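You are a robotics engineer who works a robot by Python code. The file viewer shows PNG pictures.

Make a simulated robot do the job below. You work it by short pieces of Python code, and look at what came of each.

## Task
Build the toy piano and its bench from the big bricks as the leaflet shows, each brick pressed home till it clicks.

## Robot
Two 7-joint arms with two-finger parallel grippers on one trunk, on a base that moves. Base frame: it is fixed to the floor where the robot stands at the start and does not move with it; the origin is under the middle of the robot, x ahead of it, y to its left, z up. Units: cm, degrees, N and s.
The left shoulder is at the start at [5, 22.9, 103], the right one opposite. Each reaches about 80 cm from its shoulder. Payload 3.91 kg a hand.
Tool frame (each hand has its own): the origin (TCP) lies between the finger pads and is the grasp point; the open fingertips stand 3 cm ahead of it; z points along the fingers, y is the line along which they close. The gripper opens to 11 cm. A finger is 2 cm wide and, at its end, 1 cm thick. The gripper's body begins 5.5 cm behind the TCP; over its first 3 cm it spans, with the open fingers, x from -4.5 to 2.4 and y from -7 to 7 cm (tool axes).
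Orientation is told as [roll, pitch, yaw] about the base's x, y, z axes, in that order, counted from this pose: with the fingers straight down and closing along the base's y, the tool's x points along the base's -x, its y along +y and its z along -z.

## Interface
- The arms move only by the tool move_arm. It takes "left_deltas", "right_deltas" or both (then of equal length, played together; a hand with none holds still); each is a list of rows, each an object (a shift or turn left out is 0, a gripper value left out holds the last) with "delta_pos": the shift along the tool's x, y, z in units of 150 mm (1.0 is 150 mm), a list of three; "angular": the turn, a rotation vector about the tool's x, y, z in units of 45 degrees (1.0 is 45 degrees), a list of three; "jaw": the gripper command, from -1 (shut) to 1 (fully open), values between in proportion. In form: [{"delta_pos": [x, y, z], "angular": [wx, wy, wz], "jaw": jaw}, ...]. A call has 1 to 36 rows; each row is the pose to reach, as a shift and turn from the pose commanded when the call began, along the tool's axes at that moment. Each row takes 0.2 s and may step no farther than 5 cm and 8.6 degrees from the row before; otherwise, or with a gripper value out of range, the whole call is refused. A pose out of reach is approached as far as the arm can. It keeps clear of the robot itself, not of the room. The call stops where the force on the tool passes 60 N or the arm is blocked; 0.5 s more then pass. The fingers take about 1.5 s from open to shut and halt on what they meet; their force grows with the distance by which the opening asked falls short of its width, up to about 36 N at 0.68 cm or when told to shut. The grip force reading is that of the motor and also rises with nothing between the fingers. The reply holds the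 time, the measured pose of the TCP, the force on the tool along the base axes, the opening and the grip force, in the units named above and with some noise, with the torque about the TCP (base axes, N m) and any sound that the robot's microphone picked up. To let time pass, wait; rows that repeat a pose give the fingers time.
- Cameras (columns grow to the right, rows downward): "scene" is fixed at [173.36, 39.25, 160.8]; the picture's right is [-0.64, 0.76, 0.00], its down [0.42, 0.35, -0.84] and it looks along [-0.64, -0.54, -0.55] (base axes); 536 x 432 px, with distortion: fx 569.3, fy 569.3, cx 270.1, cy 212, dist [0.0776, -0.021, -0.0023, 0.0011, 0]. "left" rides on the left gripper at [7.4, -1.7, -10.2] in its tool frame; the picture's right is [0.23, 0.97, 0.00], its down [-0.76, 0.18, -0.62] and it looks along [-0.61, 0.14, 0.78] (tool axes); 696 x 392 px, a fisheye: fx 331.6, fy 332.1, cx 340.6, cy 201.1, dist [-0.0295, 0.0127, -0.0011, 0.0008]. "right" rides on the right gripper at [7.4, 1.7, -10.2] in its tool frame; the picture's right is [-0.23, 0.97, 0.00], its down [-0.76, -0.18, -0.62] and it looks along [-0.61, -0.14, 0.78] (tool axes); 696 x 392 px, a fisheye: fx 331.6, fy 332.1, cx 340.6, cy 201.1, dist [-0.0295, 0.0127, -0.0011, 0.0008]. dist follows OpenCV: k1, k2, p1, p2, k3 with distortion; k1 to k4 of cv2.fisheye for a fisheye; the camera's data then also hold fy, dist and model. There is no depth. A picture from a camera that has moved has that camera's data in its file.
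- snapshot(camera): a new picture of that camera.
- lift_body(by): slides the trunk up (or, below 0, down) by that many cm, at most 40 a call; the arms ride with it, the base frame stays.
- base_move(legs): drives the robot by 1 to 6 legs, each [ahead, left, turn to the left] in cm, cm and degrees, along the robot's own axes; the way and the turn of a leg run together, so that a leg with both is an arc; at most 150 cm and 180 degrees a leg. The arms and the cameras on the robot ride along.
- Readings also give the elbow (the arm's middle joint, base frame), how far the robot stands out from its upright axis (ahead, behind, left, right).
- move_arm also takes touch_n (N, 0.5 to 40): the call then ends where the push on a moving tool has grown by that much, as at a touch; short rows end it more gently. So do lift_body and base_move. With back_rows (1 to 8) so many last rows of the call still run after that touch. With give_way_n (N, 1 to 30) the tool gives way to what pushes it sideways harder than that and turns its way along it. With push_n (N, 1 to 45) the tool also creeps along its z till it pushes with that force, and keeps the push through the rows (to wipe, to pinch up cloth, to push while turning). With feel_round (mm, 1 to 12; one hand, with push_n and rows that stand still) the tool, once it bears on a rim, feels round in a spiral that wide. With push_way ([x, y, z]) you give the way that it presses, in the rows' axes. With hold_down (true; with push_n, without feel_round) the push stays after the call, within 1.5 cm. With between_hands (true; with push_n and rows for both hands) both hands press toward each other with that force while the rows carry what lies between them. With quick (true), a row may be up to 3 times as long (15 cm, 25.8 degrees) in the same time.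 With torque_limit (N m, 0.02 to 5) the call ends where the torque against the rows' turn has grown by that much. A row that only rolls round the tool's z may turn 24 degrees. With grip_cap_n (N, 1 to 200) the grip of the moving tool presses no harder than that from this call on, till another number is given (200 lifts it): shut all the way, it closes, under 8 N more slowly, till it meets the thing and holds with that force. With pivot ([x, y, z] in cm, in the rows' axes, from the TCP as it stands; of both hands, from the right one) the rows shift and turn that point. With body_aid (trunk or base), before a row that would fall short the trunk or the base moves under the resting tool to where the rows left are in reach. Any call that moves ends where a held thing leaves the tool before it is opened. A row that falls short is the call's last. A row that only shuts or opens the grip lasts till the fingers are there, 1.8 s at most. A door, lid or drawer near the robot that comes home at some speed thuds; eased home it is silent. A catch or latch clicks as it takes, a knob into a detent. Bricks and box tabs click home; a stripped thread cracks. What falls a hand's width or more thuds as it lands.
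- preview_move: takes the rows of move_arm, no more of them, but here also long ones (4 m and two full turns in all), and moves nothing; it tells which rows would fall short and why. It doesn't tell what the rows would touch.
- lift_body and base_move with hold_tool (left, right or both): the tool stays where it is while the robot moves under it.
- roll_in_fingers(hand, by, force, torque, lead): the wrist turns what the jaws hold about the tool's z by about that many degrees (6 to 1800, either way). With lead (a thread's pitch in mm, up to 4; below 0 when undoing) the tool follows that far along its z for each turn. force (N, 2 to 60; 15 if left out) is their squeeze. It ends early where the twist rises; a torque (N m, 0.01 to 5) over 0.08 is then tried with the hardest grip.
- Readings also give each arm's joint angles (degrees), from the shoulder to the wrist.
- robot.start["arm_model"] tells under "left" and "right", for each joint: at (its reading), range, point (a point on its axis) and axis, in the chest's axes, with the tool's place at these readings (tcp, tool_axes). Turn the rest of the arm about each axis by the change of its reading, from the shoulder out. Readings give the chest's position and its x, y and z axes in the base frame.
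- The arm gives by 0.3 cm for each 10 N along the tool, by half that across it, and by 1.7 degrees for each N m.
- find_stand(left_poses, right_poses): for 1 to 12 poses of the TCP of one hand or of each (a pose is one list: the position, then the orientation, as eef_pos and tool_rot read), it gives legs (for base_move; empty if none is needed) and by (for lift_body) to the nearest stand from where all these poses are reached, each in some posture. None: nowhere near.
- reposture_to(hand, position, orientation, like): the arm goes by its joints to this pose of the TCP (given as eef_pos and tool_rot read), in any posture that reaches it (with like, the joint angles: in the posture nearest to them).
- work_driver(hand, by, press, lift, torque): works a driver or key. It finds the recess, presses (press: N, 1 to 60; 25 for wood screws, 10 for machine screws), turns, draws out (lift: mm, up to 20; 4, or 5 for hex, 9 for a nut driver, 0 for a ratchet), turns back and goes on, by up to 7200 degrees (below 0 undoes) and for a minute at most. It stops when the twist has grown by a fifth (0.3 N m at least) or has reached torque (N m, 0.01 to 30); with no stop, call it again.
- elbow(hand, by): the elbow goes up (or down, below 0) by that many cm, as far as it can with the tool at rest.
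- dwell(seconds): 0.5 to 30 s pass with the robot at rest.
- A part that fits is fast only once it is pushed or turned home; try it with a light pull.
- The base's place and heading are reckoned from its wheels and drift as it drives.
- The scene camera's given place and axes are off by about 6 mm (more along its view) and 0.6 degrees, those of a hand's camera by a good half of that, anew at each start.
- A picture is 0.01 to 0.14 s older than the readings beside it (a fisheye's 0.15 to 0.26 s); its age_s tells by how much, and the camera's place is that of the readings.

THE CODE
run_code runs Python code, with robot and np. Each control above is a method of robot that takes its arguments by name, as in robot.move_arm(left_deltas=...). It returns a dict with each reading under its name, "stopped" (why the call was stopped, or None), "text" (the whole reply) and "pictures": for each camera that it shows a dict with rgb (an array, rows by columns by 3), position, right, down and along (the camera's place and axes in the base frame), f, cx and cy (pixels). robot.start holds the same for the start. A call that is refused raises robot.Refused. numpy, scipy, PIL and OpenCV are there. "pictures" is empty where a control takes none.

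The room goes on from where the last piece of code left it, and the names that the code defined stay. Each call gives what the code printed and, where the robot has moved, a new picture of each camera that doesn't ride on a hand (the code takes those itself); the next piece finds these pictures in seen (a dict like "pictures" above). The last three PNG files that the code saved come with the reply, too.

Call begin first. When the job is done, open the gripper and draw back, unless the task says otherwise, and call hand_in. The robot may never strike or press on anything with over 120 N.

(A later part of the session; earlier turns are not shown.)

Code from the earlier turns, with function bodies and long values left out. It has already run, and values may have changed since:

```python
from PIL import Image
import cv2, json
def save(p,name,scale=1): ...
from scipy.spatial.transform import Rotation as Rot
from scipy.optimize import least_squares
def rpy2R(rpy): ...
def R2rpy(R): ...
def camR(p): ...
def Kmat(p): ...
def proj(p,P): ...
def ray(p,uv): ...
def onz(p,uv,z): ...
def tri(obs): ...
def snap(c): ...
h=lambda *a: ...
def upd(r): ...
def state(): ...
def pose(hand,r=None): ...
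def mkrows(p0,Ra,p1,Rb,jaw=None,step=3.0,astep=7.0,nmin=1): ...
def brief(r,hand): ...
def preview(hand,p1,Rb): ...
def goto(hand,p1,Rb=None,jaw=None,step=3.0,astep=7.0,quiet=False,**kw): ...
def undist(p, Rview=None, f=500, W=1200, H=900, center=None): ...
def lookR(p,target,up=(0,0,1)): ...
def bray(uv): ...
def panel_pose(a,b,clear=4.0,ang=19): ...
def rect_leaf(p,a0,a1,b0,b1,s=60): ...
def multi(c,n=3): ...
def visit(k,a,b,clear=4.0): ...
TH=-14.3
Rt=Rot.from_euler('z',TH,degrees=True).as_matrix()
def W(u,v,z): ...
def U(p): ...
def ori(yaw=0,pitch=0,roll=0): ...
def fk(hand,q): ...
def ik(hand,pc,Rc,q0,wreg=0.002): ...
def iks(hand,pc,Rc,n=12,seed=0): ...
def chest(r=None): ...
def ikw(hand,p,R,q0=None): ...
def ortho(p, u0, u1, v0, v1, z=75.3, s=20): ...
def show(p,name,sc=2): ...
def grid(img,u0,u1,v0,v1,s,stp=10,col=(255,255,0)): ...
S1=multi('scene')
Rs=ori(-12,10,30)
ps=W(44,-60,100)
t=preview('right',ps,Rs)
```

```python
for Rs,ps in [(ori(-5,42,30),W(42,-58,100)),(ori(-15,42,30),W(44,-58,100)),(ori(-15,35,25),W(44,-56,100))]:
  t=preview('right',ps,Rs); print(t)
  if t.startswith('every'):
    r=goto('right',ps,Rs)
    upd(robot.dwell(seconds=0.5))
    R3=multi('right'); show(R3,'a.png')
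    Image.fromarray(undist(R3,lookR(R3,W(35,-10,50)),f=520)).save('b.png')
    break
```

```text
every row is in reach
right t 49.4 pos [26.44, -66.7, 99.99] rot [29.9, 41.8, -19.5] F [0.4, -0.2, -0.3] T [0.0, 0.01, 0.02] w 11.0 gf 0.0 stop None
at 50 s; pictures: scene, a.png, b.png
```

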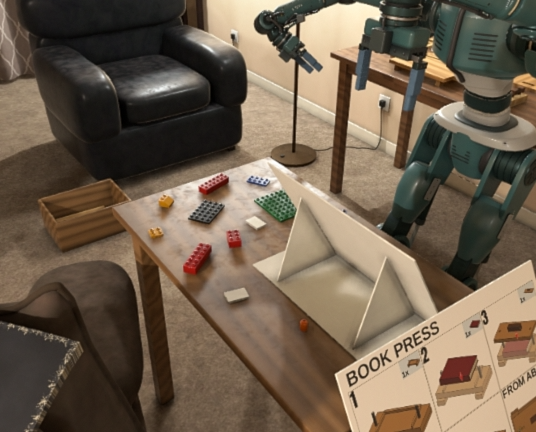

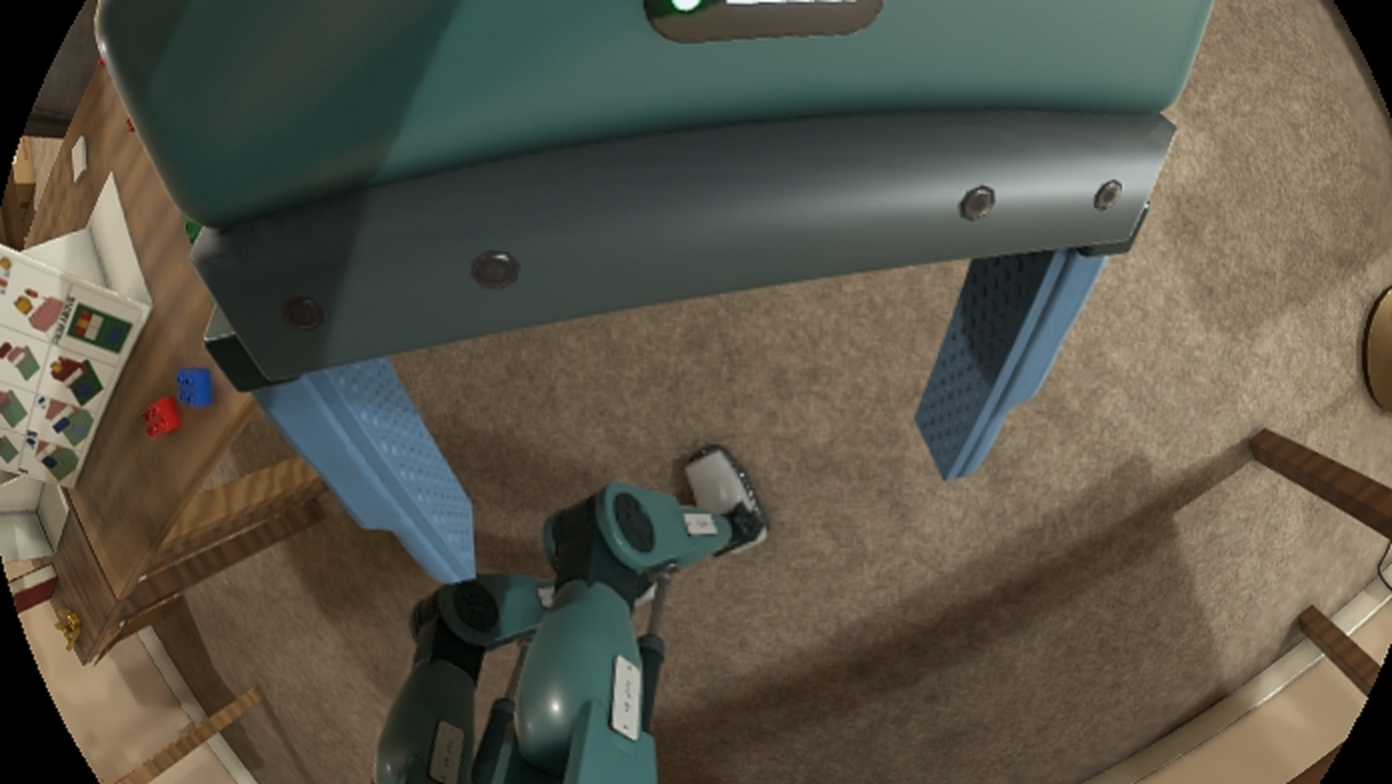

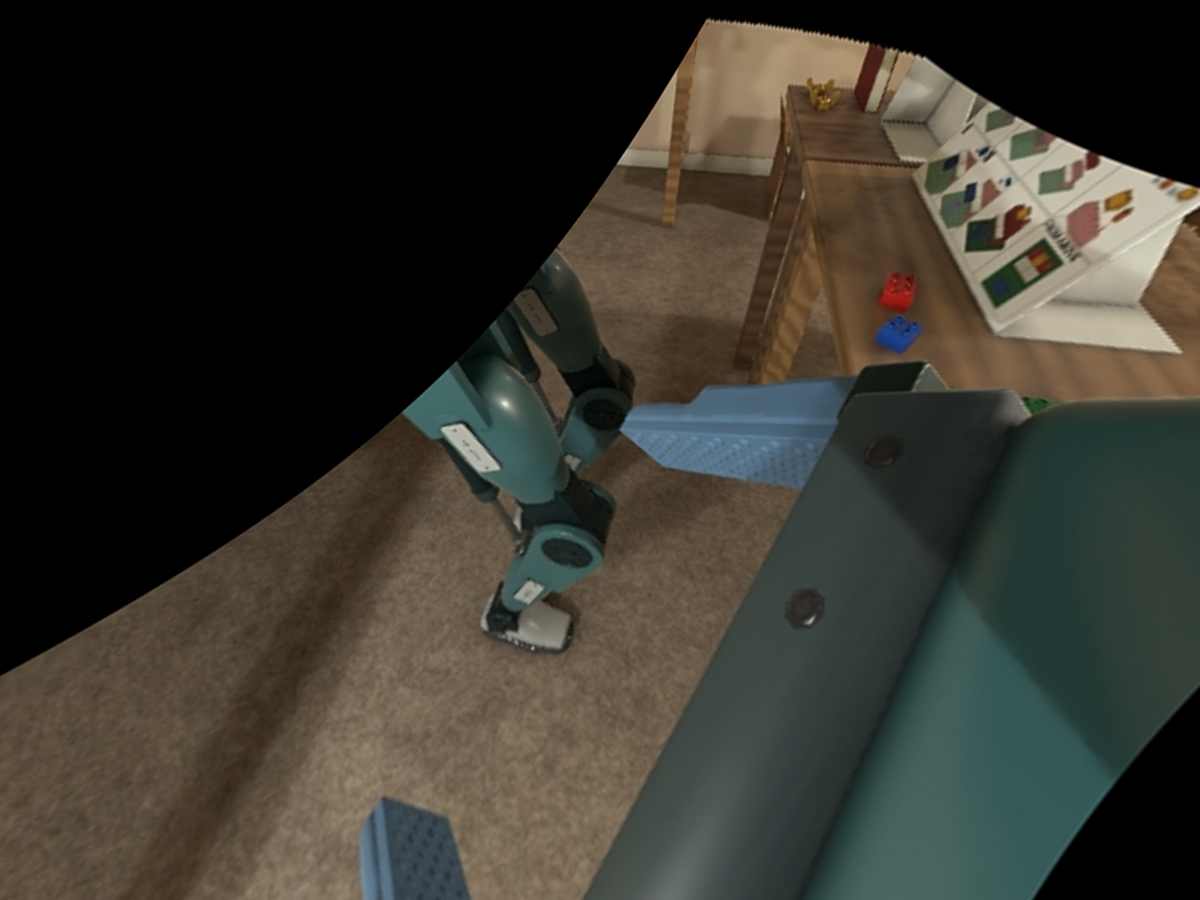

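```python
Rb=lookR(R3,W(35,-10,50))
def onv(p,d,v):
    c=U(p['position']); d=U(d); t=(v-c[1])/d[1]; return c+t*d
for nm,uv,v in [('knee axis',(567,550),-28),('knee front',(614,515),-21),('thigh front',(540,400),-21),('thigh front low',(565,460),-21),('foot toe',(572,635),-21),('foot heel',(482,620),-21),('thigh label',(470,447),-29)]:
    d=Rb@np.array([(uv[0]-600)/520,(uv[1]-450)/520,1]); print(nm,onv(R3,d,v)-[22.2,-8.35,0])
print('foot',U(onz(R3,[(695-v[0]/2,391-v[1]/2) for v in [(700,448),(760,540)]],2))-[22.2,-8.35,0])
# ring in the scene picture
for z in (84,88,92):
    print(z,U(onz(S1,[h(868,238),h(1030,304),h(920,207),h(930,275)],z))-[22.2,-8.35,0])
```

```text
knee axis [ 11.04 -19.65  49.93]
knee front [ 16.5  -12.65  49.11]
thigh front [  7.61 -12.65  70.78]
thigh front low [  9.94 -12.65  60.42]
foot toe [  8.3  -12.65  -0.45]
foot heel [-11.83 -12.65   0.35]
thigh label [  1.98 -20.65  70.87]
foot [[  8.8  -14.     2.  ]
 [-11.36 -13.25   2.  ]]
84 [[ -7.56 -20.4   84.  ]
 [ -8.04   8.95  84.  ]
 [-24.45 -23.84  84.  ]
 [ -4.45  -5.65  84.  ]]
88 [[ -0.08 -14.69  88.  ]
 [ -0.54  13.13  88.  ]
 [-16.09 -17.95  88.  ]
 [  2.87  -0.71  88.  ]]
92 [[  7.4   -8.98  92.  ]
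 [  6.97  17.31  92.  ]
 [ -7.73 -12.07  92.  ]
 [ 10.19   4.23  92.  ]]
at 50 s; pictures: none, as the robot has not moved
```

```python
print(preview('right',W(58,-42,110),ori(0)))
r=goto('right',W(58,-42,110),ori(0))
print(preview('left',W(56,18,122),ori(0)))
r=goto('left',W(56,18,122),ori(0))
def basepos(r=None):
    r=r or state(); b=r['robot x, y, heading']; return np.r_[U([b[0],b[1],0])[:2],b[2]-TH]
for i in range(3):
    t0=state()['time_s']; r=upd(robot.base_move(legs=[[4,0,0]])); print(basepos(),r['time_s']-t0,r['stopped'],r['stands out'])
print(r['text'])
```

```text
every row is in reach
right t 52.1 pos [45.94, -55.09, 109.96] rot [0.1, 0.4, -14.1] F [0.4, 0.5, 0.5] T [-0.01, 0.0, 0.03] w 11.0 gf 0.0 stop None
every row is in reach
left t 54.6 pos [58.76, 3.61, 121.78] rot [0.0, 0.0, -14.2] F [-0.1, -0.5, 0.1] T [-0.04, 0.01, 0.02] w 11.01 gf 0.1 stop None
[26.24 -8.92 -0.9 ] 1.1000000000000014 None [41.6, 29.5, 56.2, 58.7]
[30.34 -8.6  -0.9 ] 1.1999999999999957 None [41.6, 29.5, 56.2, 58.7]
[34.25 -8.49 -0.8 ] 1.2000000000000028 None [41.6, 29.5, 56.2, 58.7]
time_s: 58.1
left_eef_pos: [70.45, 0.59, 121.81]
left_tool_rot: [0.0, 0.1, -14.3]
left_contact_force: [0.1, -0.2, -0.4]
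left_torque: [0.03, 0.02, -0.02]
left_gripper_width: 11.01
left_gripper_force: 0.0
left_joint angles: [124.7, 64.3, -89.4, 117.4, -60.5, 110.4, -120.4]
left_elbow: [61.01, 26.73, 129.43]
right_eef_pos: [57.52, -58.29, 110.03]
right_tool_rot: [0.2, 0.4, -14.2]
right_contact_force: [0.1, 0.2, 0.3]
right_torque: [0.01, -0.02, -0.01]
right_gripper_width: 11.0
right_gripper_force: 0.0
right_joint angles: [109.2, 75.3, -95.1, 119.4, -78.7, 99.5, -136.3]
right_elbow: [30.84, -70.99, 123.57]
trunk travel left (down, up): [-42.7, 7.6]
robot x, y, heading: [31.09, -16.69, -15.1]
stands out: [41.6, 29.5, 56.2, 58.7]
chest position: [30.9, -16.84, 120.64]
chest axes: [[0.9643, -0.2647, -0.0007], [0.2647, 0.9643, 0.0], [0.0007, -0.0002, 1.0]]
at 58 s; pictures: scene
```

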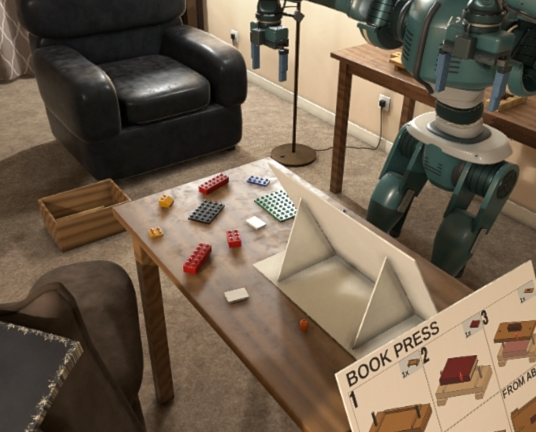

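```python
for i in range(3):
    t0=state()['time_s']; r=upd(robot.base_move(legs=[[4,0,0]])); dt=r['time_s']-t0; print(basepos(),dt,r['stopped'])
    if dt>1.45 or r['stopped']: break
```

```text
[38.36 -8.96 -0.9 ] 1.1999999999999957 None
[41.86 -8.67 -1.1 ] 1.2000000000000028 None
[45.85 -8.69 -1.1 ] 1.1000000000000014 None
at 62 s; pictures: scene
```

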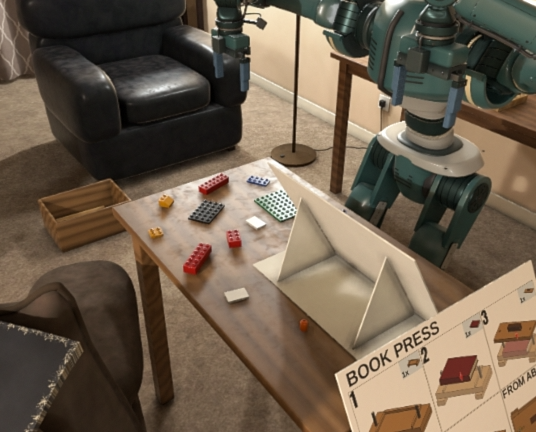

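```python
r=upd(robot.base_move(legs=[[-6,0,0]])); print(basepos())
print(preview('right',W(71,-26,88),ori(0)))
r=goto('right',W(71,-26,88),ori(0)); print(r['right_joint angles'],r['chest position'])
upd(robot.dwell(seconds=0.5))
C0=multi('right'); show(C0,'a.png')
grid(ortho(C0,62,88,-40,-10,75.9,40),62,88,-40,-10,40,5).save('b.png')
```

```text
[40.32 -8.53 -0.8 ]
every row is in reach
right t 65.4 pos [62.25, -42.72, 87.88] rot [-0.3, 0.0, -14.2] F [-0.3, -0.2, -0.1] T [-0.03, -0.01, -0.01] w 11.0 gf 0.0 stop None
[81.8, 48.0, -110.7, 128.3, -111.6, 73.3, -96.5] [36.63, -18.3, 120.45]
at 66 s; pictures: scene, a.png, b.png
```

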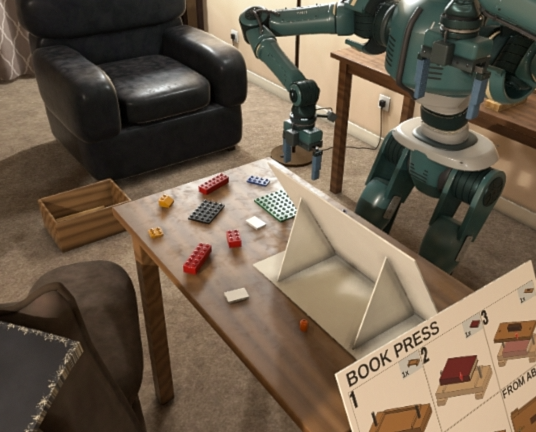

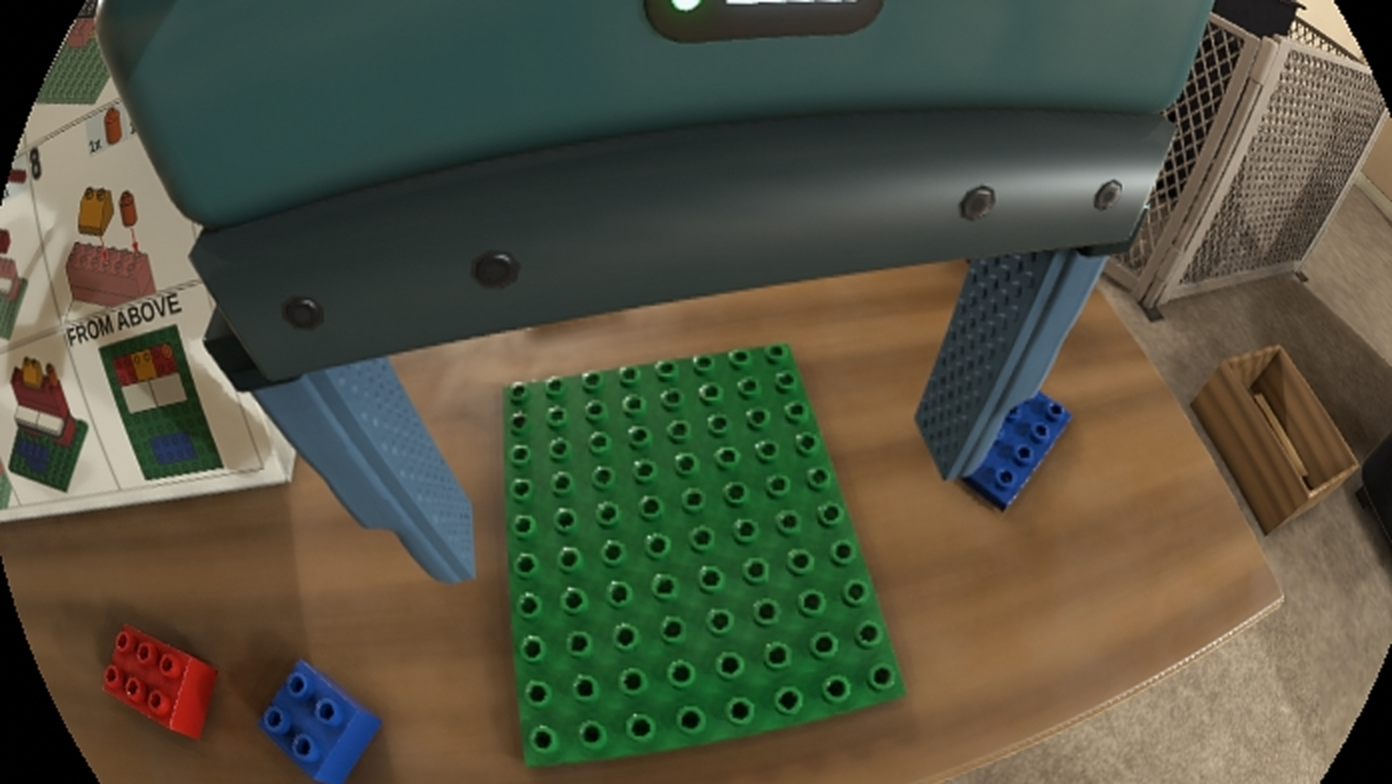

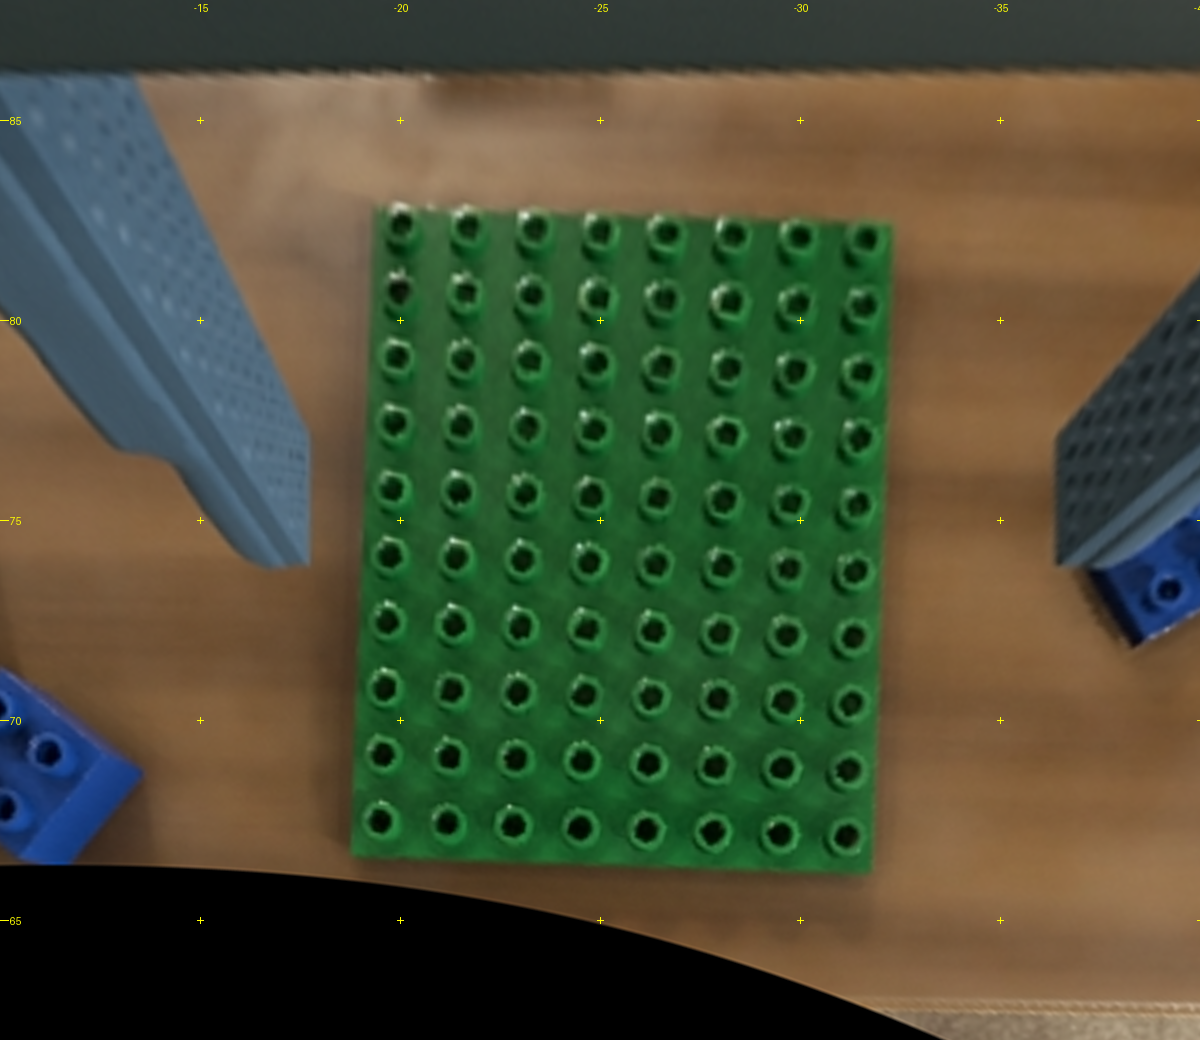

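```python
def multi(c,n=4):
    rs=[robot.snapshot(camera=c) for i in range(n)]
    ps=[r['pictures'][c] for r in rs]
    p=dict(ps[-1]); p['rgb']=np.mean([q['rgb'].astype(float) for q in ps],0).round().astype(np.uint8)
    p['position']=np.mean([q['position'] for q in ps],0)
    for k in('right','down','along'): p[k]=np.mean([q[k] for q in ps],0)
    p['all']=np.array([np.r_[q['position'],q['along']] for q in ps])
    if c+'_eef_pos' in rs[0]:
        p['tcp']=np.mean([r[c+'_eef_pos'] for r in rs],0); p['R']=Rot.from_matrix([rpy2R(r[c+'_tool_rot']) for r in rs]).mean().as_matrix()
    return p
CAL=[multi('right')]
print(CAL[0]['all'].round(4).tolist(), CAL[0].keys())
def look(hand,p,R,n=4,quiet=True):
    r=goto(hand,p,R,quiet=quiet)
    if r['stopped']: print('STOP',r['stopped'])
    upd(robot.dwell(seconds=0.6)); return multi(hand,n)
views=[(71,-26,83,0,0,0),(76,-25,90,0,15,0),(72,-26,87,35,0,0),(74,-25,86,-45,0,0),(75,-24,86,-90,0,0),(76,-25,90,-90,12,0),(76,-25,87,-130,0,0),(73,-25,83.5,-90,0,0),(70,-27,88,-20,-10,10)]
for u,v,z,yw,pt,rl in views:
    t=preview('right',W(u,v,z),ori(yw,pt,rl))
    if not t.startswith('every'): print('skip',u,v,z,yw,t); continue
    CAL.append(look('right',W(u,v,z),ori(yw,pt,rl),quiet=False))
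ims=[ortho(p,64,85,-35,-16,76.7,14) for p in CAL]
while len(ims)%5: ims.append(ims[0]*0)
Image.fromarray(np.vstack([np.hstack(ims[i:i+5]) for i in range(0,len(ims),5)])).save('a.png')
```

```text
[[55.67, -39.24, 98.24, 0.5549, -0.2881, -0.7805], [55.67, -39.24, 98.24, 0.5549, -0.2881, -0.7805], [55.67, -39.24, 98.24, 0.5549, -0.2881, -0.7805], [55.67, -39.24, 98.24, 0.5549, -0.2881, -0.7805]] dict_keys(['position', 'right', 'down', 'along', 'f', 'cx', 'cy', 'fy', 'dist', 'model', 'age_s', 'rgb', 'all'])
right t 66.6 pos [62.5, -42.73, 83.05] rot [-0.1, -0.1, -14.2] F [-0.2, -0.4, -0.7] T [0.01, 0.0, -0.02] w 11.0 gf 0.1 stop None
right t 68.3 pos [67.51, -42.98, 89.87] rot [0.7, 15.3, -14.0] F [0.9, -0.1, -0.7] T [0.0, -0.03, -0.03] w 11.0 gf 0.1 stop None
right t 71.0 pos [63.46, -43.16, 87.07] rot [-0.4, 0.3, 20.6] F [-0.4, -0.3, 0.8] T [-0.01, 0.0, -0.05] w 11.0 gf 0.0 stop None
right t 74.4 pos [65.58, -42.41, 85.91] rot [-0.1, 0.0, -59.2] F [0.3, 0.2, -0.6] T [-0.02, 0.02, -0.02] w 11.0 gf 0.1 stop None
right t 76.9 pos [66.7, -41.8, 86.0] rot [0.2, -0.2, -104.4] F [-0.2, 0.5, 0.8] T [0.02, 0.0, -0.01] w 11.0 gf 0.0 stop None
right t 78.3 pos [67.42, -43.03, 90.02] rot [0.1, 12.2, -104.4] F [0.6, -0.8, -1.2] T [0.0, 0.0, -0.01] w 11.0 gf 0.0 stop None
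right t 80.5 pos [67.56, -43.02, 86.93] rot [0.0, -0.1, -144.4] F [1.1, 0.3, -0.1] T [0.0, 0.03, 0.0] w 11.0 gf 0.0 stop None
right t 82.7 pos [64.44, -42.15, 83.54] rot [0.0, 0.0, -104.4] F [-0.5, 0.2, 0.0] T [0.01, 0.03, 0.02] w 11.0 gf 0.0 stop None
right t 85.9 pos [61.27, -43.59, 88.07] rot [10.0, -10.3, -34.2] F [0.4, -0.6, 0.8] T [-0.02, 0.05, -0.01] w 11.0 gf 0.1 stop None
at 86 s; pictures: scene, a.png
```

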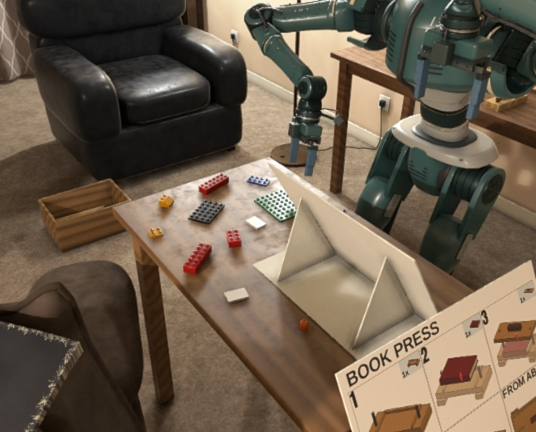

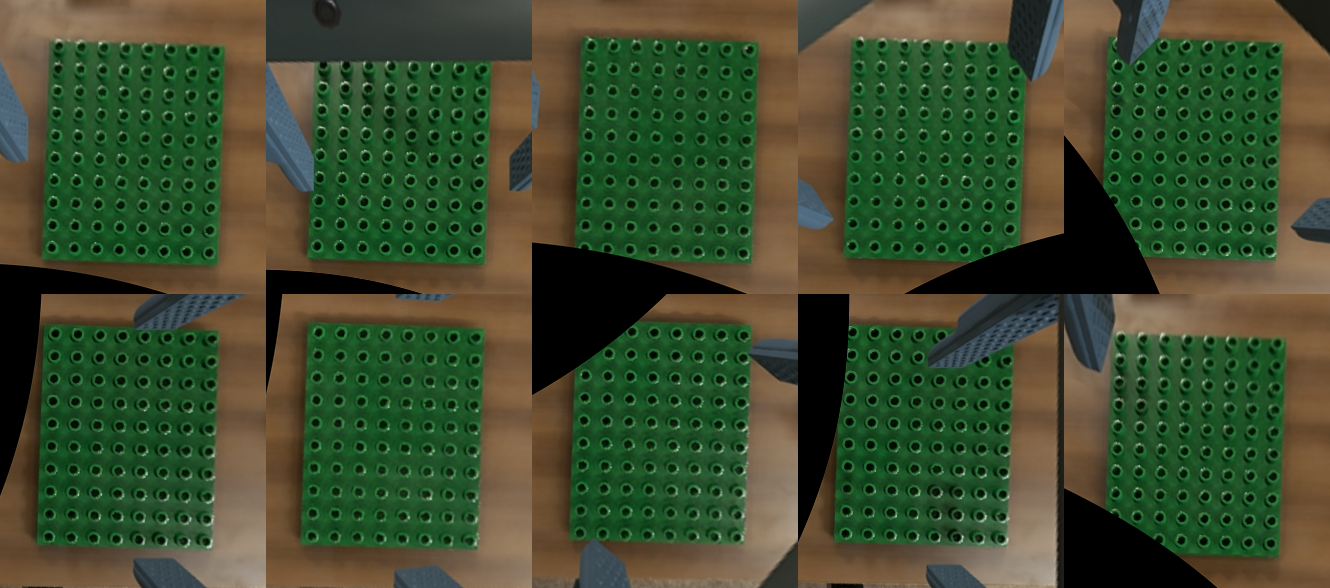

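```python
from scipy import ndimage as ndi
def Rz(a): return Rot.from_euler('z',a,degrees=True).as_matrix()
def corr(p,x):
    q=dict(p); R=camR(p); q['position']=p['position']+R@x[:3]; R2=R@Rot.from_rotvec(x[3:6],degrees=True).as_matrix()
    q['right'],q['down'],q['along']=R2.T; return q
# plate pose: (u,v,z of stud tops,yaw); local a = ahead (rows), b = left
def cell(i,j,pitch=1.6): return np.array([(j-4.5)*pitch,(3.5-i)*pitch,0.])
def plate_pt(pl,loc): return (np.atleast_2d(loc)@Rz(pl[3]).T+np.array(pl[:3]))@Rt.T
def patch(p,C,half=0.8,s=30,R=np.eye(3)):
    g=np.arange(-half,half+1e-6,1/s); A,B=np.meshgrid(g,g,indexing='ij')
    P=C+A[...,None]*R[:,0]+B[...,None]*R[:,1]
    uv=proj(p,P.reshape(-1,3)).reshape(A.shape+(2,)).astype(np.float32)
    ok=(uv[...,0].min()>1)&(uv[...,0].max()<694)&(uv[...,1].min()>1)&(uv[...,1].max()<390)
    return cv2.remap(p['rgb'].astype(np.float32),uv[...,0],uv[...,1],cv2.INTER_CUBIC),g,ok
def find_hole(p,C,ch=1,search=0.55,isok=None):
    im,g,ok=patch(p,C,search+0.5)
    if not ok: return None
    I=im[...,ch]
    sm=ndi.gaussian_filter(I,0.13*30); A,B=np.meshgrid(g,g,indexing='ij')
    sm2=np.where(np.hypot(A,B)<search,sm,1e9); k=np.unravel_index(sm2.argmin(),sm.shape); a,b=g[k[0]],g[k[1]]
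    for it in range(4):
        r=np.hypot(A-a,B-b); ring=(r>0.33)&(r<0.47)
        hi=np.median(I[ring]); lo=np.percentile(I[r<0.2],30)
        if hi-lo<15: return None
        th=lo+0.65*(hi-lo); w=np.clip((th-I)/(0.35*(hi-lo)),0,1)*(r<0.38)
        if w.sum()<10: return None
        a=(w*A).sum()/w.sum(); b=(w*B).sum()/w.sum()
    col=im[(r>0.33)&(r<0.55)]
    if ch==1:
        fr=np.mean((col[:,1]>col[:,0]*1.05)&(col[:,1]>col[:,2]*1.15))
        if fr<0.8: return None
    area=w.sum()/900
    if area<0.07 or area>0.36: return None
    return C+np.array([a,b,0])
def detect_plate(p,pl,cells=None,search=0.55):
    out=[]
    for i in range(8):
        for j in range(10):
            if cells is not None and (i,j) not in cells: continue
            C=plate_pt(pl,cell(i,j))[0]; X=find_hole(p,C,1,search)
            if X is not None: out.append((i,j,*proj(p,X)[0]))
    return np.array(out)
pl=np.array([74.5,-25.5,76.7,-1.8]); HE=np.zeros(6)
def bundle(CAL,D,HE,pl,pitch=None,sig=(0.04,0.1)):
    n=len(CAL)
    def f(x):
        res=[]
        pit=x[10] if pitch is None else pitch
        for k,(p,d) in enumerate(zip(CAL,D)):
            e=x[11+6*k:17+6*k]
            q=corr(corr(p,x[:6]),e); loc=np.c_[(d[:,1]-4.5)*pit,(3.5-d[:,0])*pit,0*d[:,0]]
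            res.append(((proj(q,plate_pt(x[6:10],loc))-d[:,2:])/0.6).ravel()); res.append(e/np.repeat(sig,3))
        res.append([(x[10]-1.6)*1.0])
        return np.concatenate(res)
    o=least_squares(f,np.r_[HE,pl,1.6,np.zeros(6*n)],loss='soft_l1'); return o
for it in range(2):
    D=[detect_plate(corr(p,HE),pl) for p in CAL]; print([len(d) for d in D])
    o=bundle(CAL,D,HE,pl); HE=o.x[:6]; pl=o.x[6:10]; print(o.x[:11].round(3).tolist(),np.sqrt(np.mean(o.fun**2))*0.6)
print(o.x[11:].reshape(-1,6))
print(np.sqrt(np.diag(np.linalg.inv(o.jac.T@o.jac)))[:11].round(3).tolist())
a=snap('right');b=snap('right');print(np.abs(a['rgb'].astype(int)-b['rgb']).mean())
```

```text
[80, 71, 75, 76, 72, 79, 80, 74, 67, 72]
[-0.198, 0.48, -0.127, -0.188, 0.753, -0.24, 74.796, -25.556, 77.146, -1.367, 1.603] 0.2642980687995848
[80, 71, 75, 76, 71, 76, 80, 73, 66, 72]
[-0.197, 0.479, -0.123, -0.188, 0.751, -0.237, 74.797, -25.556, 77.146, -1.37, 1.603] 0.26521127533202077
[[-0.    0.04  0.04 -0.07 -0.01 -0.01]
 [ 0.02 -0.09  0.2   0.07  0.03  0.05]
 [ 0.01 -0.01 -0.02  0.08  0.03  0.05]
 [-0.04 -0.01 -0.01  0.   -0.02 -0.07]
 [ 0.02  0.03 -0.01 -0.04  0.03 -0.01]
 [ 0.02 -0.08 -0.    0.05  0.02  0.03]
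 [-0.03 -0.    0.02 -0.01 -0.1  -0.02]
 [ 0.02  0.    0.02 -0.01  0.03  0.03]
 [-0.03  0.06 -0.08 -0.09 -0.02 -0.1 ]
 [-0.   -0.   -0.05  0.01 -0.01  0.02]]
[0.096, 0.114, 0.243, 0.072, 0.35, 0.441, 0.028, 0.028, 0.166, 0.553, 0.016]
0.8557476151380092
at 86 s; pictures: none, as the robot has not moved
```

```python
for i in range(6):
    r=upd(robot.dwell(seconds=0.5)); p=snap('right')
    P,R=pose('right')
    print(r['right_eef_pos'],r['right_tool_rot'],r['chest position'],p['position'],(R.T@(p['position']-P)).round(2),(R.T@p['along']).round(4).tolist())
print(robot.snapshot(camera='right')['text'])
```

```text
[61.32, -43.56, 88.02] [9.9, -10.2, -34.4] [36.58, -18.35, 121.5] [ 53.91 -38.4   96.8 ] [  7.33   1.83 -10.08] [-0.6075, -0.142, 0.7816]
[61.32, -43.56, 88.02] [9.9, -10.2, -34.4] [36.58, -18.35, 121.5] [ 53.91 -38.4   96.8 ] [  7.33   1.83 -10.08] [-0.6076, -0.1419, 0.7815]
[61.32, -43.56, 88.03] [9.9, -10.2, -34.4] [36.58, -18.35, 121.5] [ 53.91 -38.4   96.8 ] [  7.33   1.83 -10.07] [-0.6077, -0.142, 0.7815]
[61.32, -43.56, 88.02] [9.9, -10.2, -34.4] [36.58, -18.35, 121.5] [ 53.91 -38.4   96.8 ] [  7.33   1.83 -10.08] [-0.6076, -0.142, 0.7815]
[61.32, -43.56, 88.02] [9.9, -10.2, -34.4] [36.58, -18.35, 121.5] [ 53.91 -38.4   96.8 ] [  7.33   1.83 -10.08] [-0.6076, -0.142, 0.7815]
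[61.32, -43.56, 88.02] [9.9, -10.2, -34.4] [36.58, -18.35, 121.5] [ 53.91 -38.4   96.8 ] [  7.33   1.83 -10.08] [-0.6076, -0.142, 0.7815]
taken
at 90 s; pictures: scene
```

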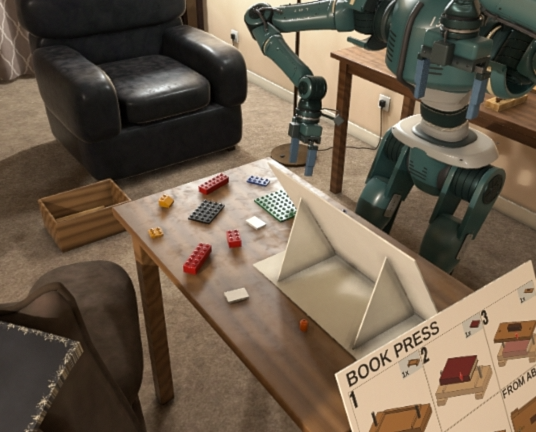

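```python
def jaw(hand,j,n=1,**kw):
    r=upd(robot.move_arm(**{hand+'_deltas':[{'jaw':float(j)}]*n},**kw)); return r
def rel(hand,d,rv=(0,0,0),step=1.0,astep=5,jaw=None,hold=0,quiet=False,**kw):
    # d, rv in table axes (u,v,z), cm and degrees
    P,R=pose(hand); dp=R.T@Rt@np.array(d,float); w=R.T@Rt@np.array(rv,float)
    n=max(1,int(np.ceil(np.linalg.norm(dp)/step-1e-6)),int(np.ceil(np.linalg.norm(w)/astep)))
    rows=[{'delta_pos':list(map(float,dp*i/n/15)),'angular':list(map(float,w*i/n/45))} for i in range(1,n+1)]
    rows+= [dict(rows[-1]) for i in range(hold)]
    if jaw is not None:
        for q in rows: q['jaw']=float(jaw)
    r=upd(robot.move_arm(**{hand+'_deltas':rows},**kw))
    if not quiet: tb(hand)
    return r
def tb(hand='right'):
    r=state(); rp=r[hand+'_tool_rot']
    print(hand,'t',r['time_s'],'uvz',U(r[hand+'_eef_pos']),'rpy',rp[0],rp[1],round(rp[2]-TH,1),'F',U(r[hand+'_contact_force']).round(1),'T',U(r[hand+'_torque']),'w',r[hand+'_gripper_width'],'gf',r[hand+'_gripper_force'],'stop:',r['stopped'],{k:v for k,v in r.items() if 'sound' in k or 'heard' in k})
r=goto('right',W(68,-37,83),ori(0),jaw=-1,quiet=True); jaw('right',-1); tb()
FC=multi('right'); show(FC,'a.png')
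r=rel('right',[0,0,-2.5])
r=rel('right',[0,0,-3],step=0.15,touch_n=3); print(r['text'])
r=upd(robot.dwell(seconds=1)); tb()
FT=multi('right'); show(FT,'b.png')
r=rel('right',[0,0,3])
```

```text
right t 91.2 uvz [ 68.04 -37.07  83.06] rpy 0.1 0.1 0.2 F [ 0.8  0.8 -0.1] T [ 0.02  0.   -0.01] w 0.01 gf 27.0 stop: None {}
right t 92.3 uvz [ 67.92 -37.14  80.57] rpy 0.1 0.1 0.2 F [-0.7  0.6  0. ] T [0.01 0.02 0.02] w 0.01 gf 27.3 stop: None {}
right t 95.2 uvz [ 67.94 -36.92  78.89] rpy 0.1 0.1 0.2 F [-0.4  0.5  0. ] T [ 0.    0.   -0.01] w 0.01 gf 27.1 stop: stopped in row 12 (right hand): the force on the tool changed by as much as was asked; the commanded pose now lies on the row's line, as far along as the tool got {}
time_s: 95.2
left_eef_pos: [76.0, -1.12, 121.92]
left_tool_rot: [-0.1, -0.1, -14.4]
left_contact_force: [0.3, -0.2, -0.2]
left_torque: [0.0, -0.01, 0.01]
left_gripper_width: 11.01
left_gripper_force: 0.1
left_joint angles: [124.8, 64.2, -89.4, 117.3, -60.4, 110.5, -120.4]
left_elbow: [67.0, 24.87, 129.23]
right_eef_pos: [56.71, -52.56, 78.89]
right_tool_rot: [0.1, 0.1, -14.1]
right_contact_force: [-0.3, 0.6, 0.0]
right_torque: [0.0, 0.0, -0.01]
right_gripper_width: 0.01
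right_gripper_force: 27.1
right_joint angles: [77.2, 63.7, -126.3, 122.3, -125.2, 55.1, -109.6]
right_elbow: [42.43, -71.89, 115.98]
right joints allow a turn about the tool's z of: [290.0, -70.0]
trunk travel left (down, up): [-42.6, 7.7]
robot x, y, heading: [36.93, -18.21, -15.1]
stands out: [38.1, 29.5, 56.2, 57.0]
chest position: [36.51, -18.34, 120.49]
chest axes: [[0.9641, -0.2654, 0.0001], [0.2654, 0.9641, -0.0001], [-0.0001, 0.0001, 1.0]]
stopped in row 12 (right hand): the force on the tool changed by as much as was asked; the commanded pose now lies on the row's line, as far along as the tool got
right t 96.2 uvz [ 68.12 -37.02  78.98] rpy 0.1 0.1 0.2 F [ 0.1  0.8 -0.1] T [-0.   -0.02 -0.01] w 0.01 gf 27.2 stop: None {}
right t 97.4 uvz [ 68.09 -37.12  82.01] rpy 0.1 0.1 0.2 F [ 0.7 -0.4 -0.8] T [-0.01 -0.02  0.04] w 0.01 gf 28.0 stop: None {}
at 97 s; pictures: scene, a.png, b.png
```

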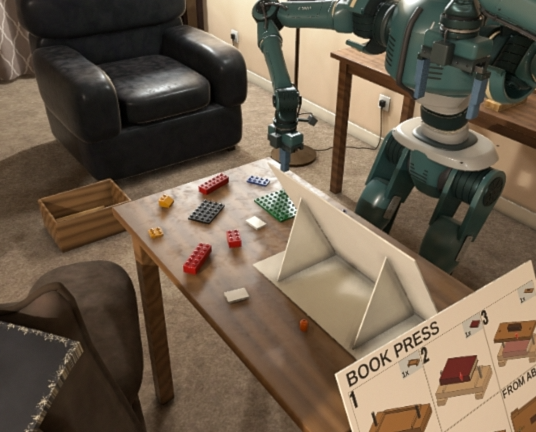

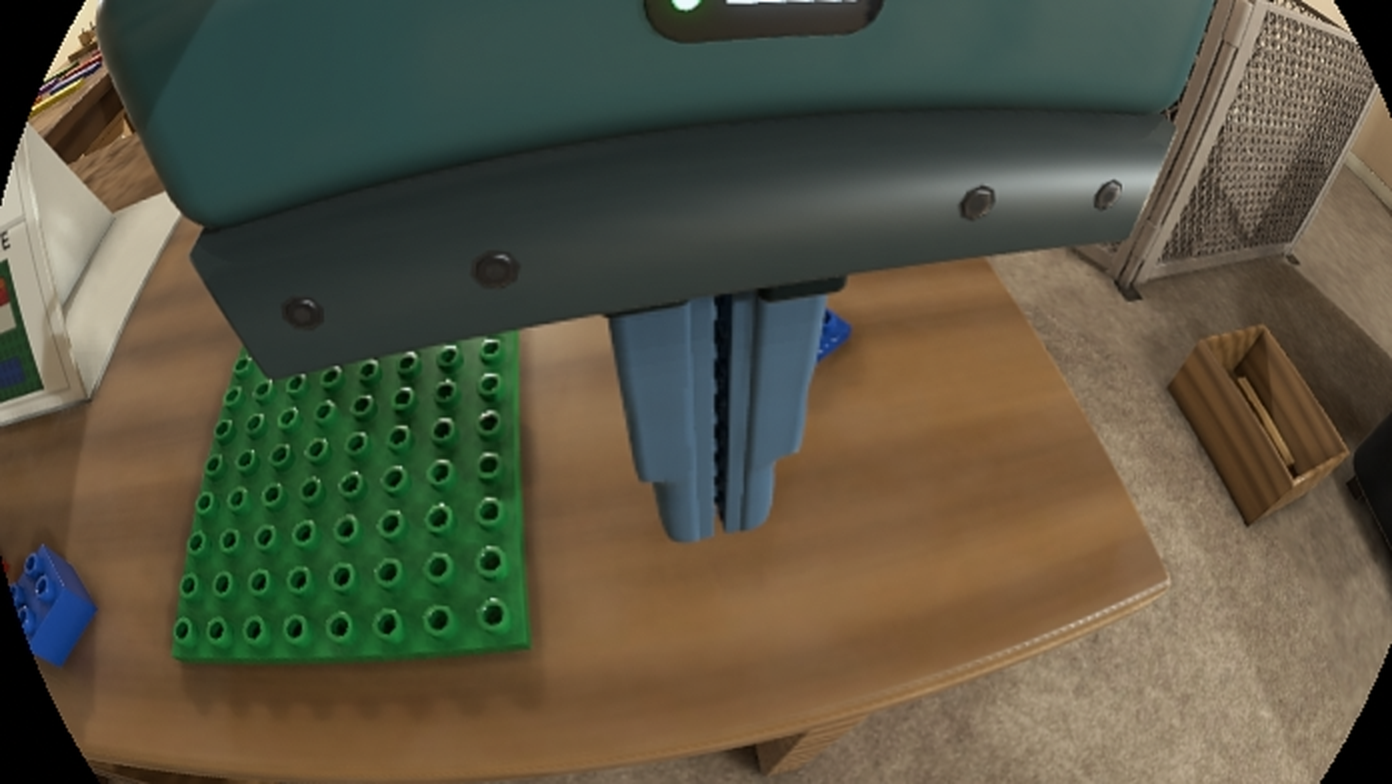

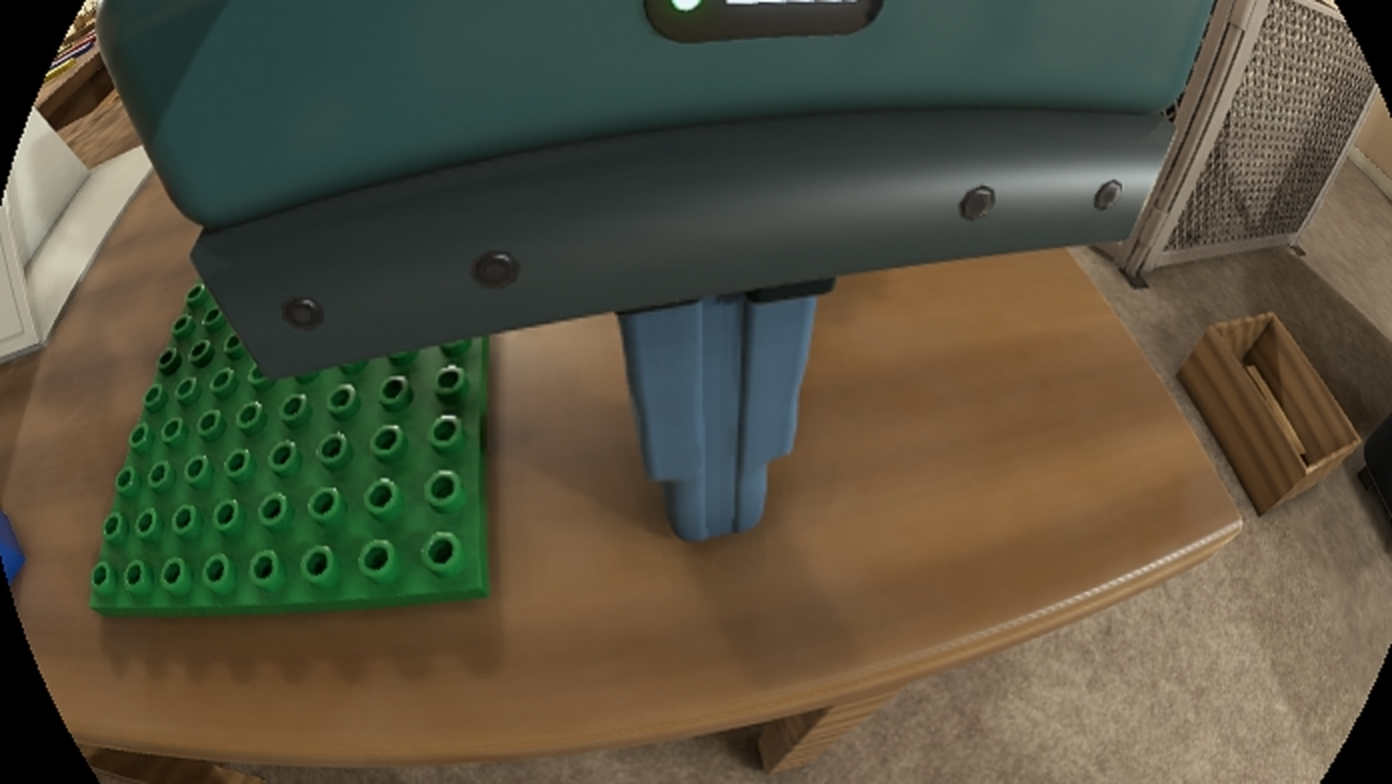

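```python
def zoomer(p,box,sc):
    x0,y0,x1,y1=box
    M=np.array([[-sc,0,x1*sc],[0,-sc,y1*sc]],float)   # turned by 180 degrees
    im=cv2.warpAffine(p['rgb'],M,(int((x1-x0)*sc),int((y1-y0)*sc)),flags=cv2.INTER_CUBIC)
    return im,M
def drawline(im,M,p,P,col=(255,255,0)):
    uv=proj(p,P); xy=uv@M[:,:2].T+M[:,2]
    cv2.polylines(im,[np.round(xy*16).astype(np.int32)],False,col,1,cv2.LINE_AA,4)
def seg(A,B,n=12): return np.linspace(A,B,n)
def circ(C,r,R=np.eye(3),n=25):
    t=np.linspace(0,2*np.pi,n); return C+r*np.cos(t)[:,None]*R[:,0]+r*np.sin(t)[:,None]*R[:,1]
def fit_plate(p,pl,full=False,cells=None,search=0.55):
    d=detect_plate(p,pl,cells,search); loc=np.c_[(d[:,1]-4.5)*1.6,(3.5-d[:,0])*1.6,0*d[:,0]]
    o=least_squares(lambda x:(proj(p,plate_pt(x,loc))-d[:,2:]).ravel(),pl,loss='soft_l1',f_scale=0.5)
    return o.x,len(d),np.sqrt(np.mean(o.fun**2))
q=corr(FT,HE); plq,n,e=fit_plate(q,pl); print(plq,n,e)
im,M=zoomer(q,(440,70,660,230),6.5)
for i,j in[(7,0),(6,0),(7,1),(7,3),(4,0)]:
    C=plate_pt(plq,cell(i,j))[0]; drawline(im,M,q,circ(C,0.47)); drawline(im,M,q,circ(C-[0,0,0.45],0.47),(255,0,255))
for z,col in[(-0.45,(255,0,255)),(-1.09,(0,255,255))]:
    cs=plate_pt(plq,[[-8,6.4,z],[-8,-6.4,z],[8,-6.4,z]])
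    drawline(im,M,q,seg(cs[0]*.5+cs[1]*.5,cs[1]),col); drawline(im,M,q,seg(cs[1],cs[1]*.8+cs[2]*.2),col)
Image.fromarray(im).save('a.png')
```

```text
[ 74.68 -25.45  77.43  -1.32] 42 1.5860363446531371
at 97 s; pictures: a.png
```

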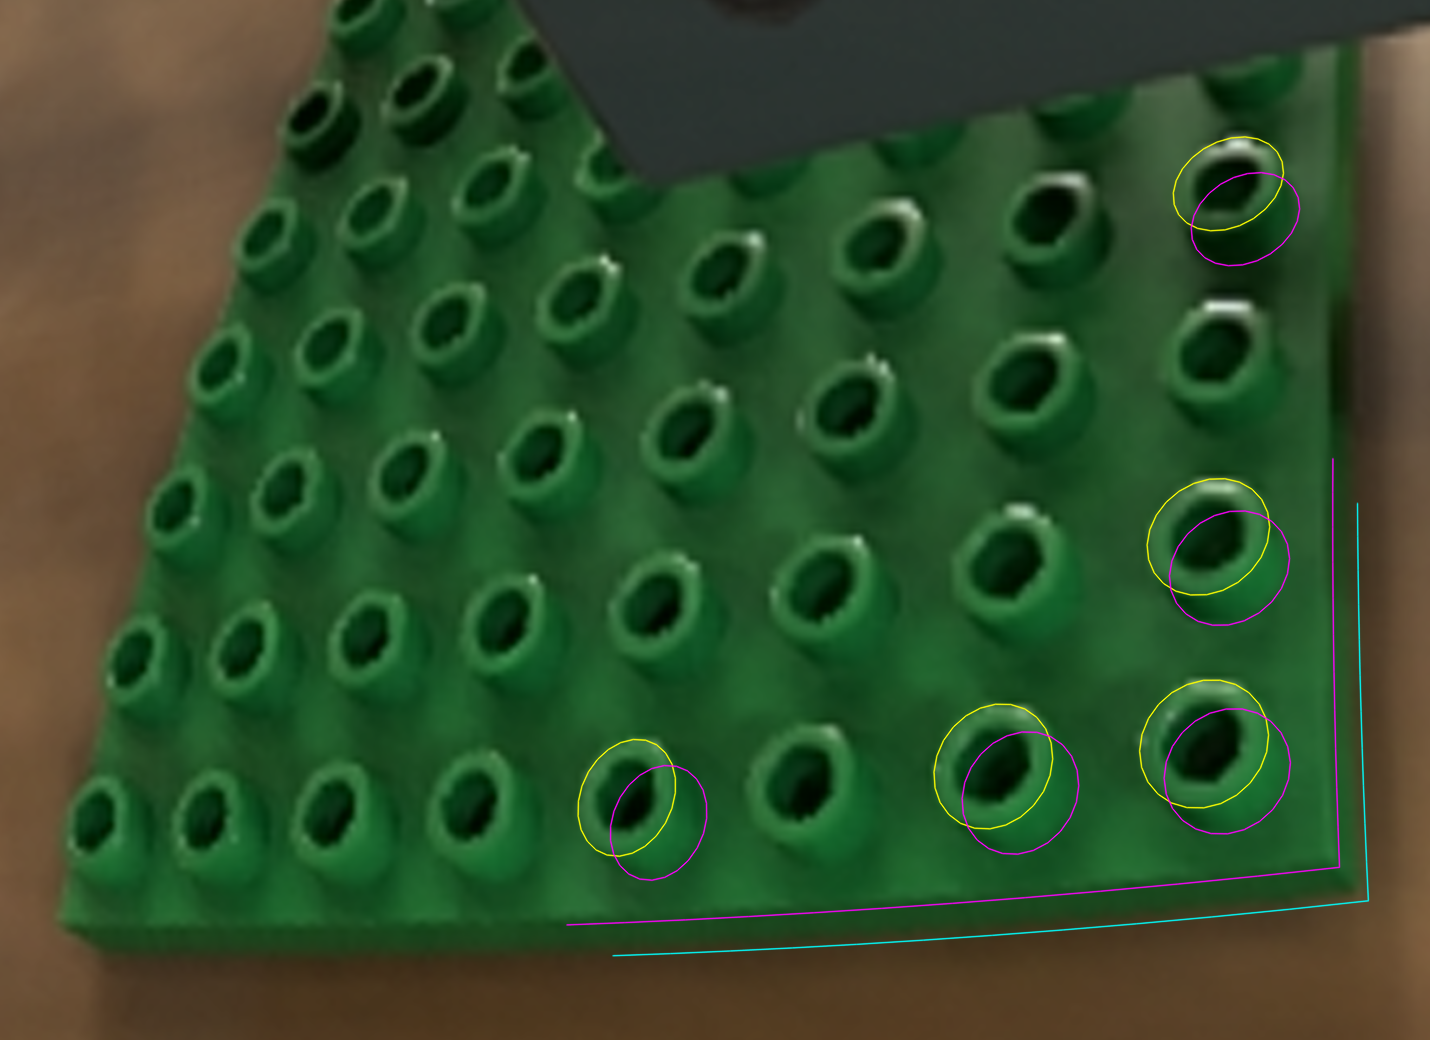

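```python
def corr(p,x):
    q=dict(p); R=camR(p); q['position']=p['position']+R@x[:3]; R2=R@Rot.from_rotvec(x[3:6],degrees=True).as_matrix()
    q['right'],q['down'],q['along']=R2.T
    if len(x)>6:
        q['f']=p['f']*(1+x[6]/100); q['fy']=p['fy']*(1+x[6]/100); q['cx']=p['cx']+x[7]; q['cy']=p['cy']+x[8]; q['dist']=p['dist']+np.array([x[9]/100,0,0,0])
    return q
def clean_detect(p,pl,cells=None):
    d=detect_plate(p,pl,cells)
    for it in range(2):
        loc=np.c_[(d[:,1]-4.5)*1.6,(3.5-d[:,0])*1.6,0*d[:,0]]
        o=least_squares(lambda x:(proj(corr(p,x),plate_pt(pl,loc))-d[:,2:]).ravel(),np.zeros(6),loss='soft_l1',f_scale=0.3)
        e=np.hypot(*o.fun.reshape(-1,2).T); d=d[e<1.2]
    return d
def bundle(CAL,D,HE,pl,sig=(0.06,0.1),isig=(3,5,5,3),psig=0.1):
    n=len(CAL)
    def f(x):
        res=[]; pit=x[14]
        for k,(p,d) in enumerate(zip(CAL,D)):
            e=x[15+6*k:21+6*k]
            q=corr(corr(p,x[:10]),e); loc=np.c_[(d[:,1]-4.5)*pit,(3.5-d[:,0])*pit,0*d[:,0]]
            res.append(((proj(q,plate_pt(x[10:14],loc))-d[:,2:])/0.5).ravel()); res.append(e/np.repeat(sig,3))
        res.append([(x[14]-1.6)/psig]); res.append(x[6:10]/np.array(isig))
        return np.concatenate(res)
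    return least_squares(f,np.r_[HE,pl,1.6,np.zeros(6*n)])
CAL2=CAL+[FC,FT]; HE10=np.r_[HE,0,0,0,0]
D=[clean_detect(corr(p,HE),pl+[0,0,0.2*(k in(1,10,11)),0]) for k,p in enumerate(CAL2)]; print([len(d) for d in D])
for isig in[(1e-3,)*4,(3,5,5,3)]:
    o=bundle(CAL2,D,HE10,pl,isig=isig); print(o.x[:15].round(3).tolist(),np.sqrt(np.mean(o.fun**2))*0.5,o.cost)
    print(np.sqrt(np.diag(np.linalg.inv(o.jac.T@o.jac)))[:15].round(3).tolist()); print(o.x[15:].reshape(-1,6))
```

```text
[80, 71, 75, 76, 71, 76, 80, 73, 66, 72, 57, 40]
[-0.139, 0.459, 0.02, -0.203, 0.527, -0.12, 0.0, 0.0, 0.0, 0.0, 74.783, -25.581, 77.188, -1.575, 1.591] 0.14224364095012573 70.85685337440047
[0.052, 0.109, 0.158, 0.052, 0.149, 0.187, 0.001, 0.001, 0.001, 0.001, 0.028, 0.028, 0.175, 0.232, 0.006]
[[-0.01  0.05  0.02 -0.04  0.01 -0.01]
 [ 0.01 -0.07  0.16  0.09  0.03  0.04]
 [ 0.01 -0.03 -0.04  0.09  0.03  0.06]
 [-0.06 -0.02 -0.04  0.01  0.03 -0.06]
 [ 0.01  0.05 -0.04 -0.02  0.03 -0.01]
 [ 0.02 -0.06 -0.01  0.02  0.03  0.03]
 [-0.04  0.01  0.04 -0.02 -0.05  0.02]
 [ 0.04  0.02  0.02 -0.01  0.04  0.04]
 [-0.04  0.09 -0.12 -0.08  0.03 -0.08]
 [-0.   -0.   -0.08  0.01  0.02  0.02]
 [ 0.08  0.   -0.01 -0.05 -0.03 -0.04]
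 [-0.01 -0.04  0.1   0.01 -0.16 -0.02]]
[-0.135, 0.488, -0.012, -0.418, 0.789, -0.035, 0.34, 1.537, 1.808, 0.097, 74.783, -25.58, 77.194, -1.622, 1.587] 0.13739237151885653 66.1060764580174
[0.056, 0.111, 0.161, 0.147, 0.23, 0.191, 0.249, 1.232, 1.009, 0.145, 0.028, 0.028, 0.175, 0.237, 0.006]
[[-0.    0.05  0.03 -0.04 -0.   -0.02]
 [ 0.02 -0.07  0.16  0.07  0.02  0.03]
 [ 0.   -0.03 -0.04  0.09  0.01  0.06]
 [-0.06 -0.01 -0.04 -0.    0.   -0.07]
 [ 0.01  0.05 -0.04 -0.02  0.01 -0.02]
 [ 0.02 -0.06 -0.01  0.02  0.01  0.02]
 [-0.05  0.01  0.03 -0.02 -0.07  0.01]
 [ 0.04  0.02  0.02 -0.02  0.02  0.03]
 [-0.04  0.09 -0.11 -0.07  0.01 -0.08]
 [-0.   -0.   -0.08  0.    0.01  0.02]
 [ 0.07  0.01 -0.01 -0.02  0.04 -0.  ]
 [-0.02 -0.04  0.09  0.02 -0.06  0.03]]
at 97 s; pictures: none, as the robot has not moved
```

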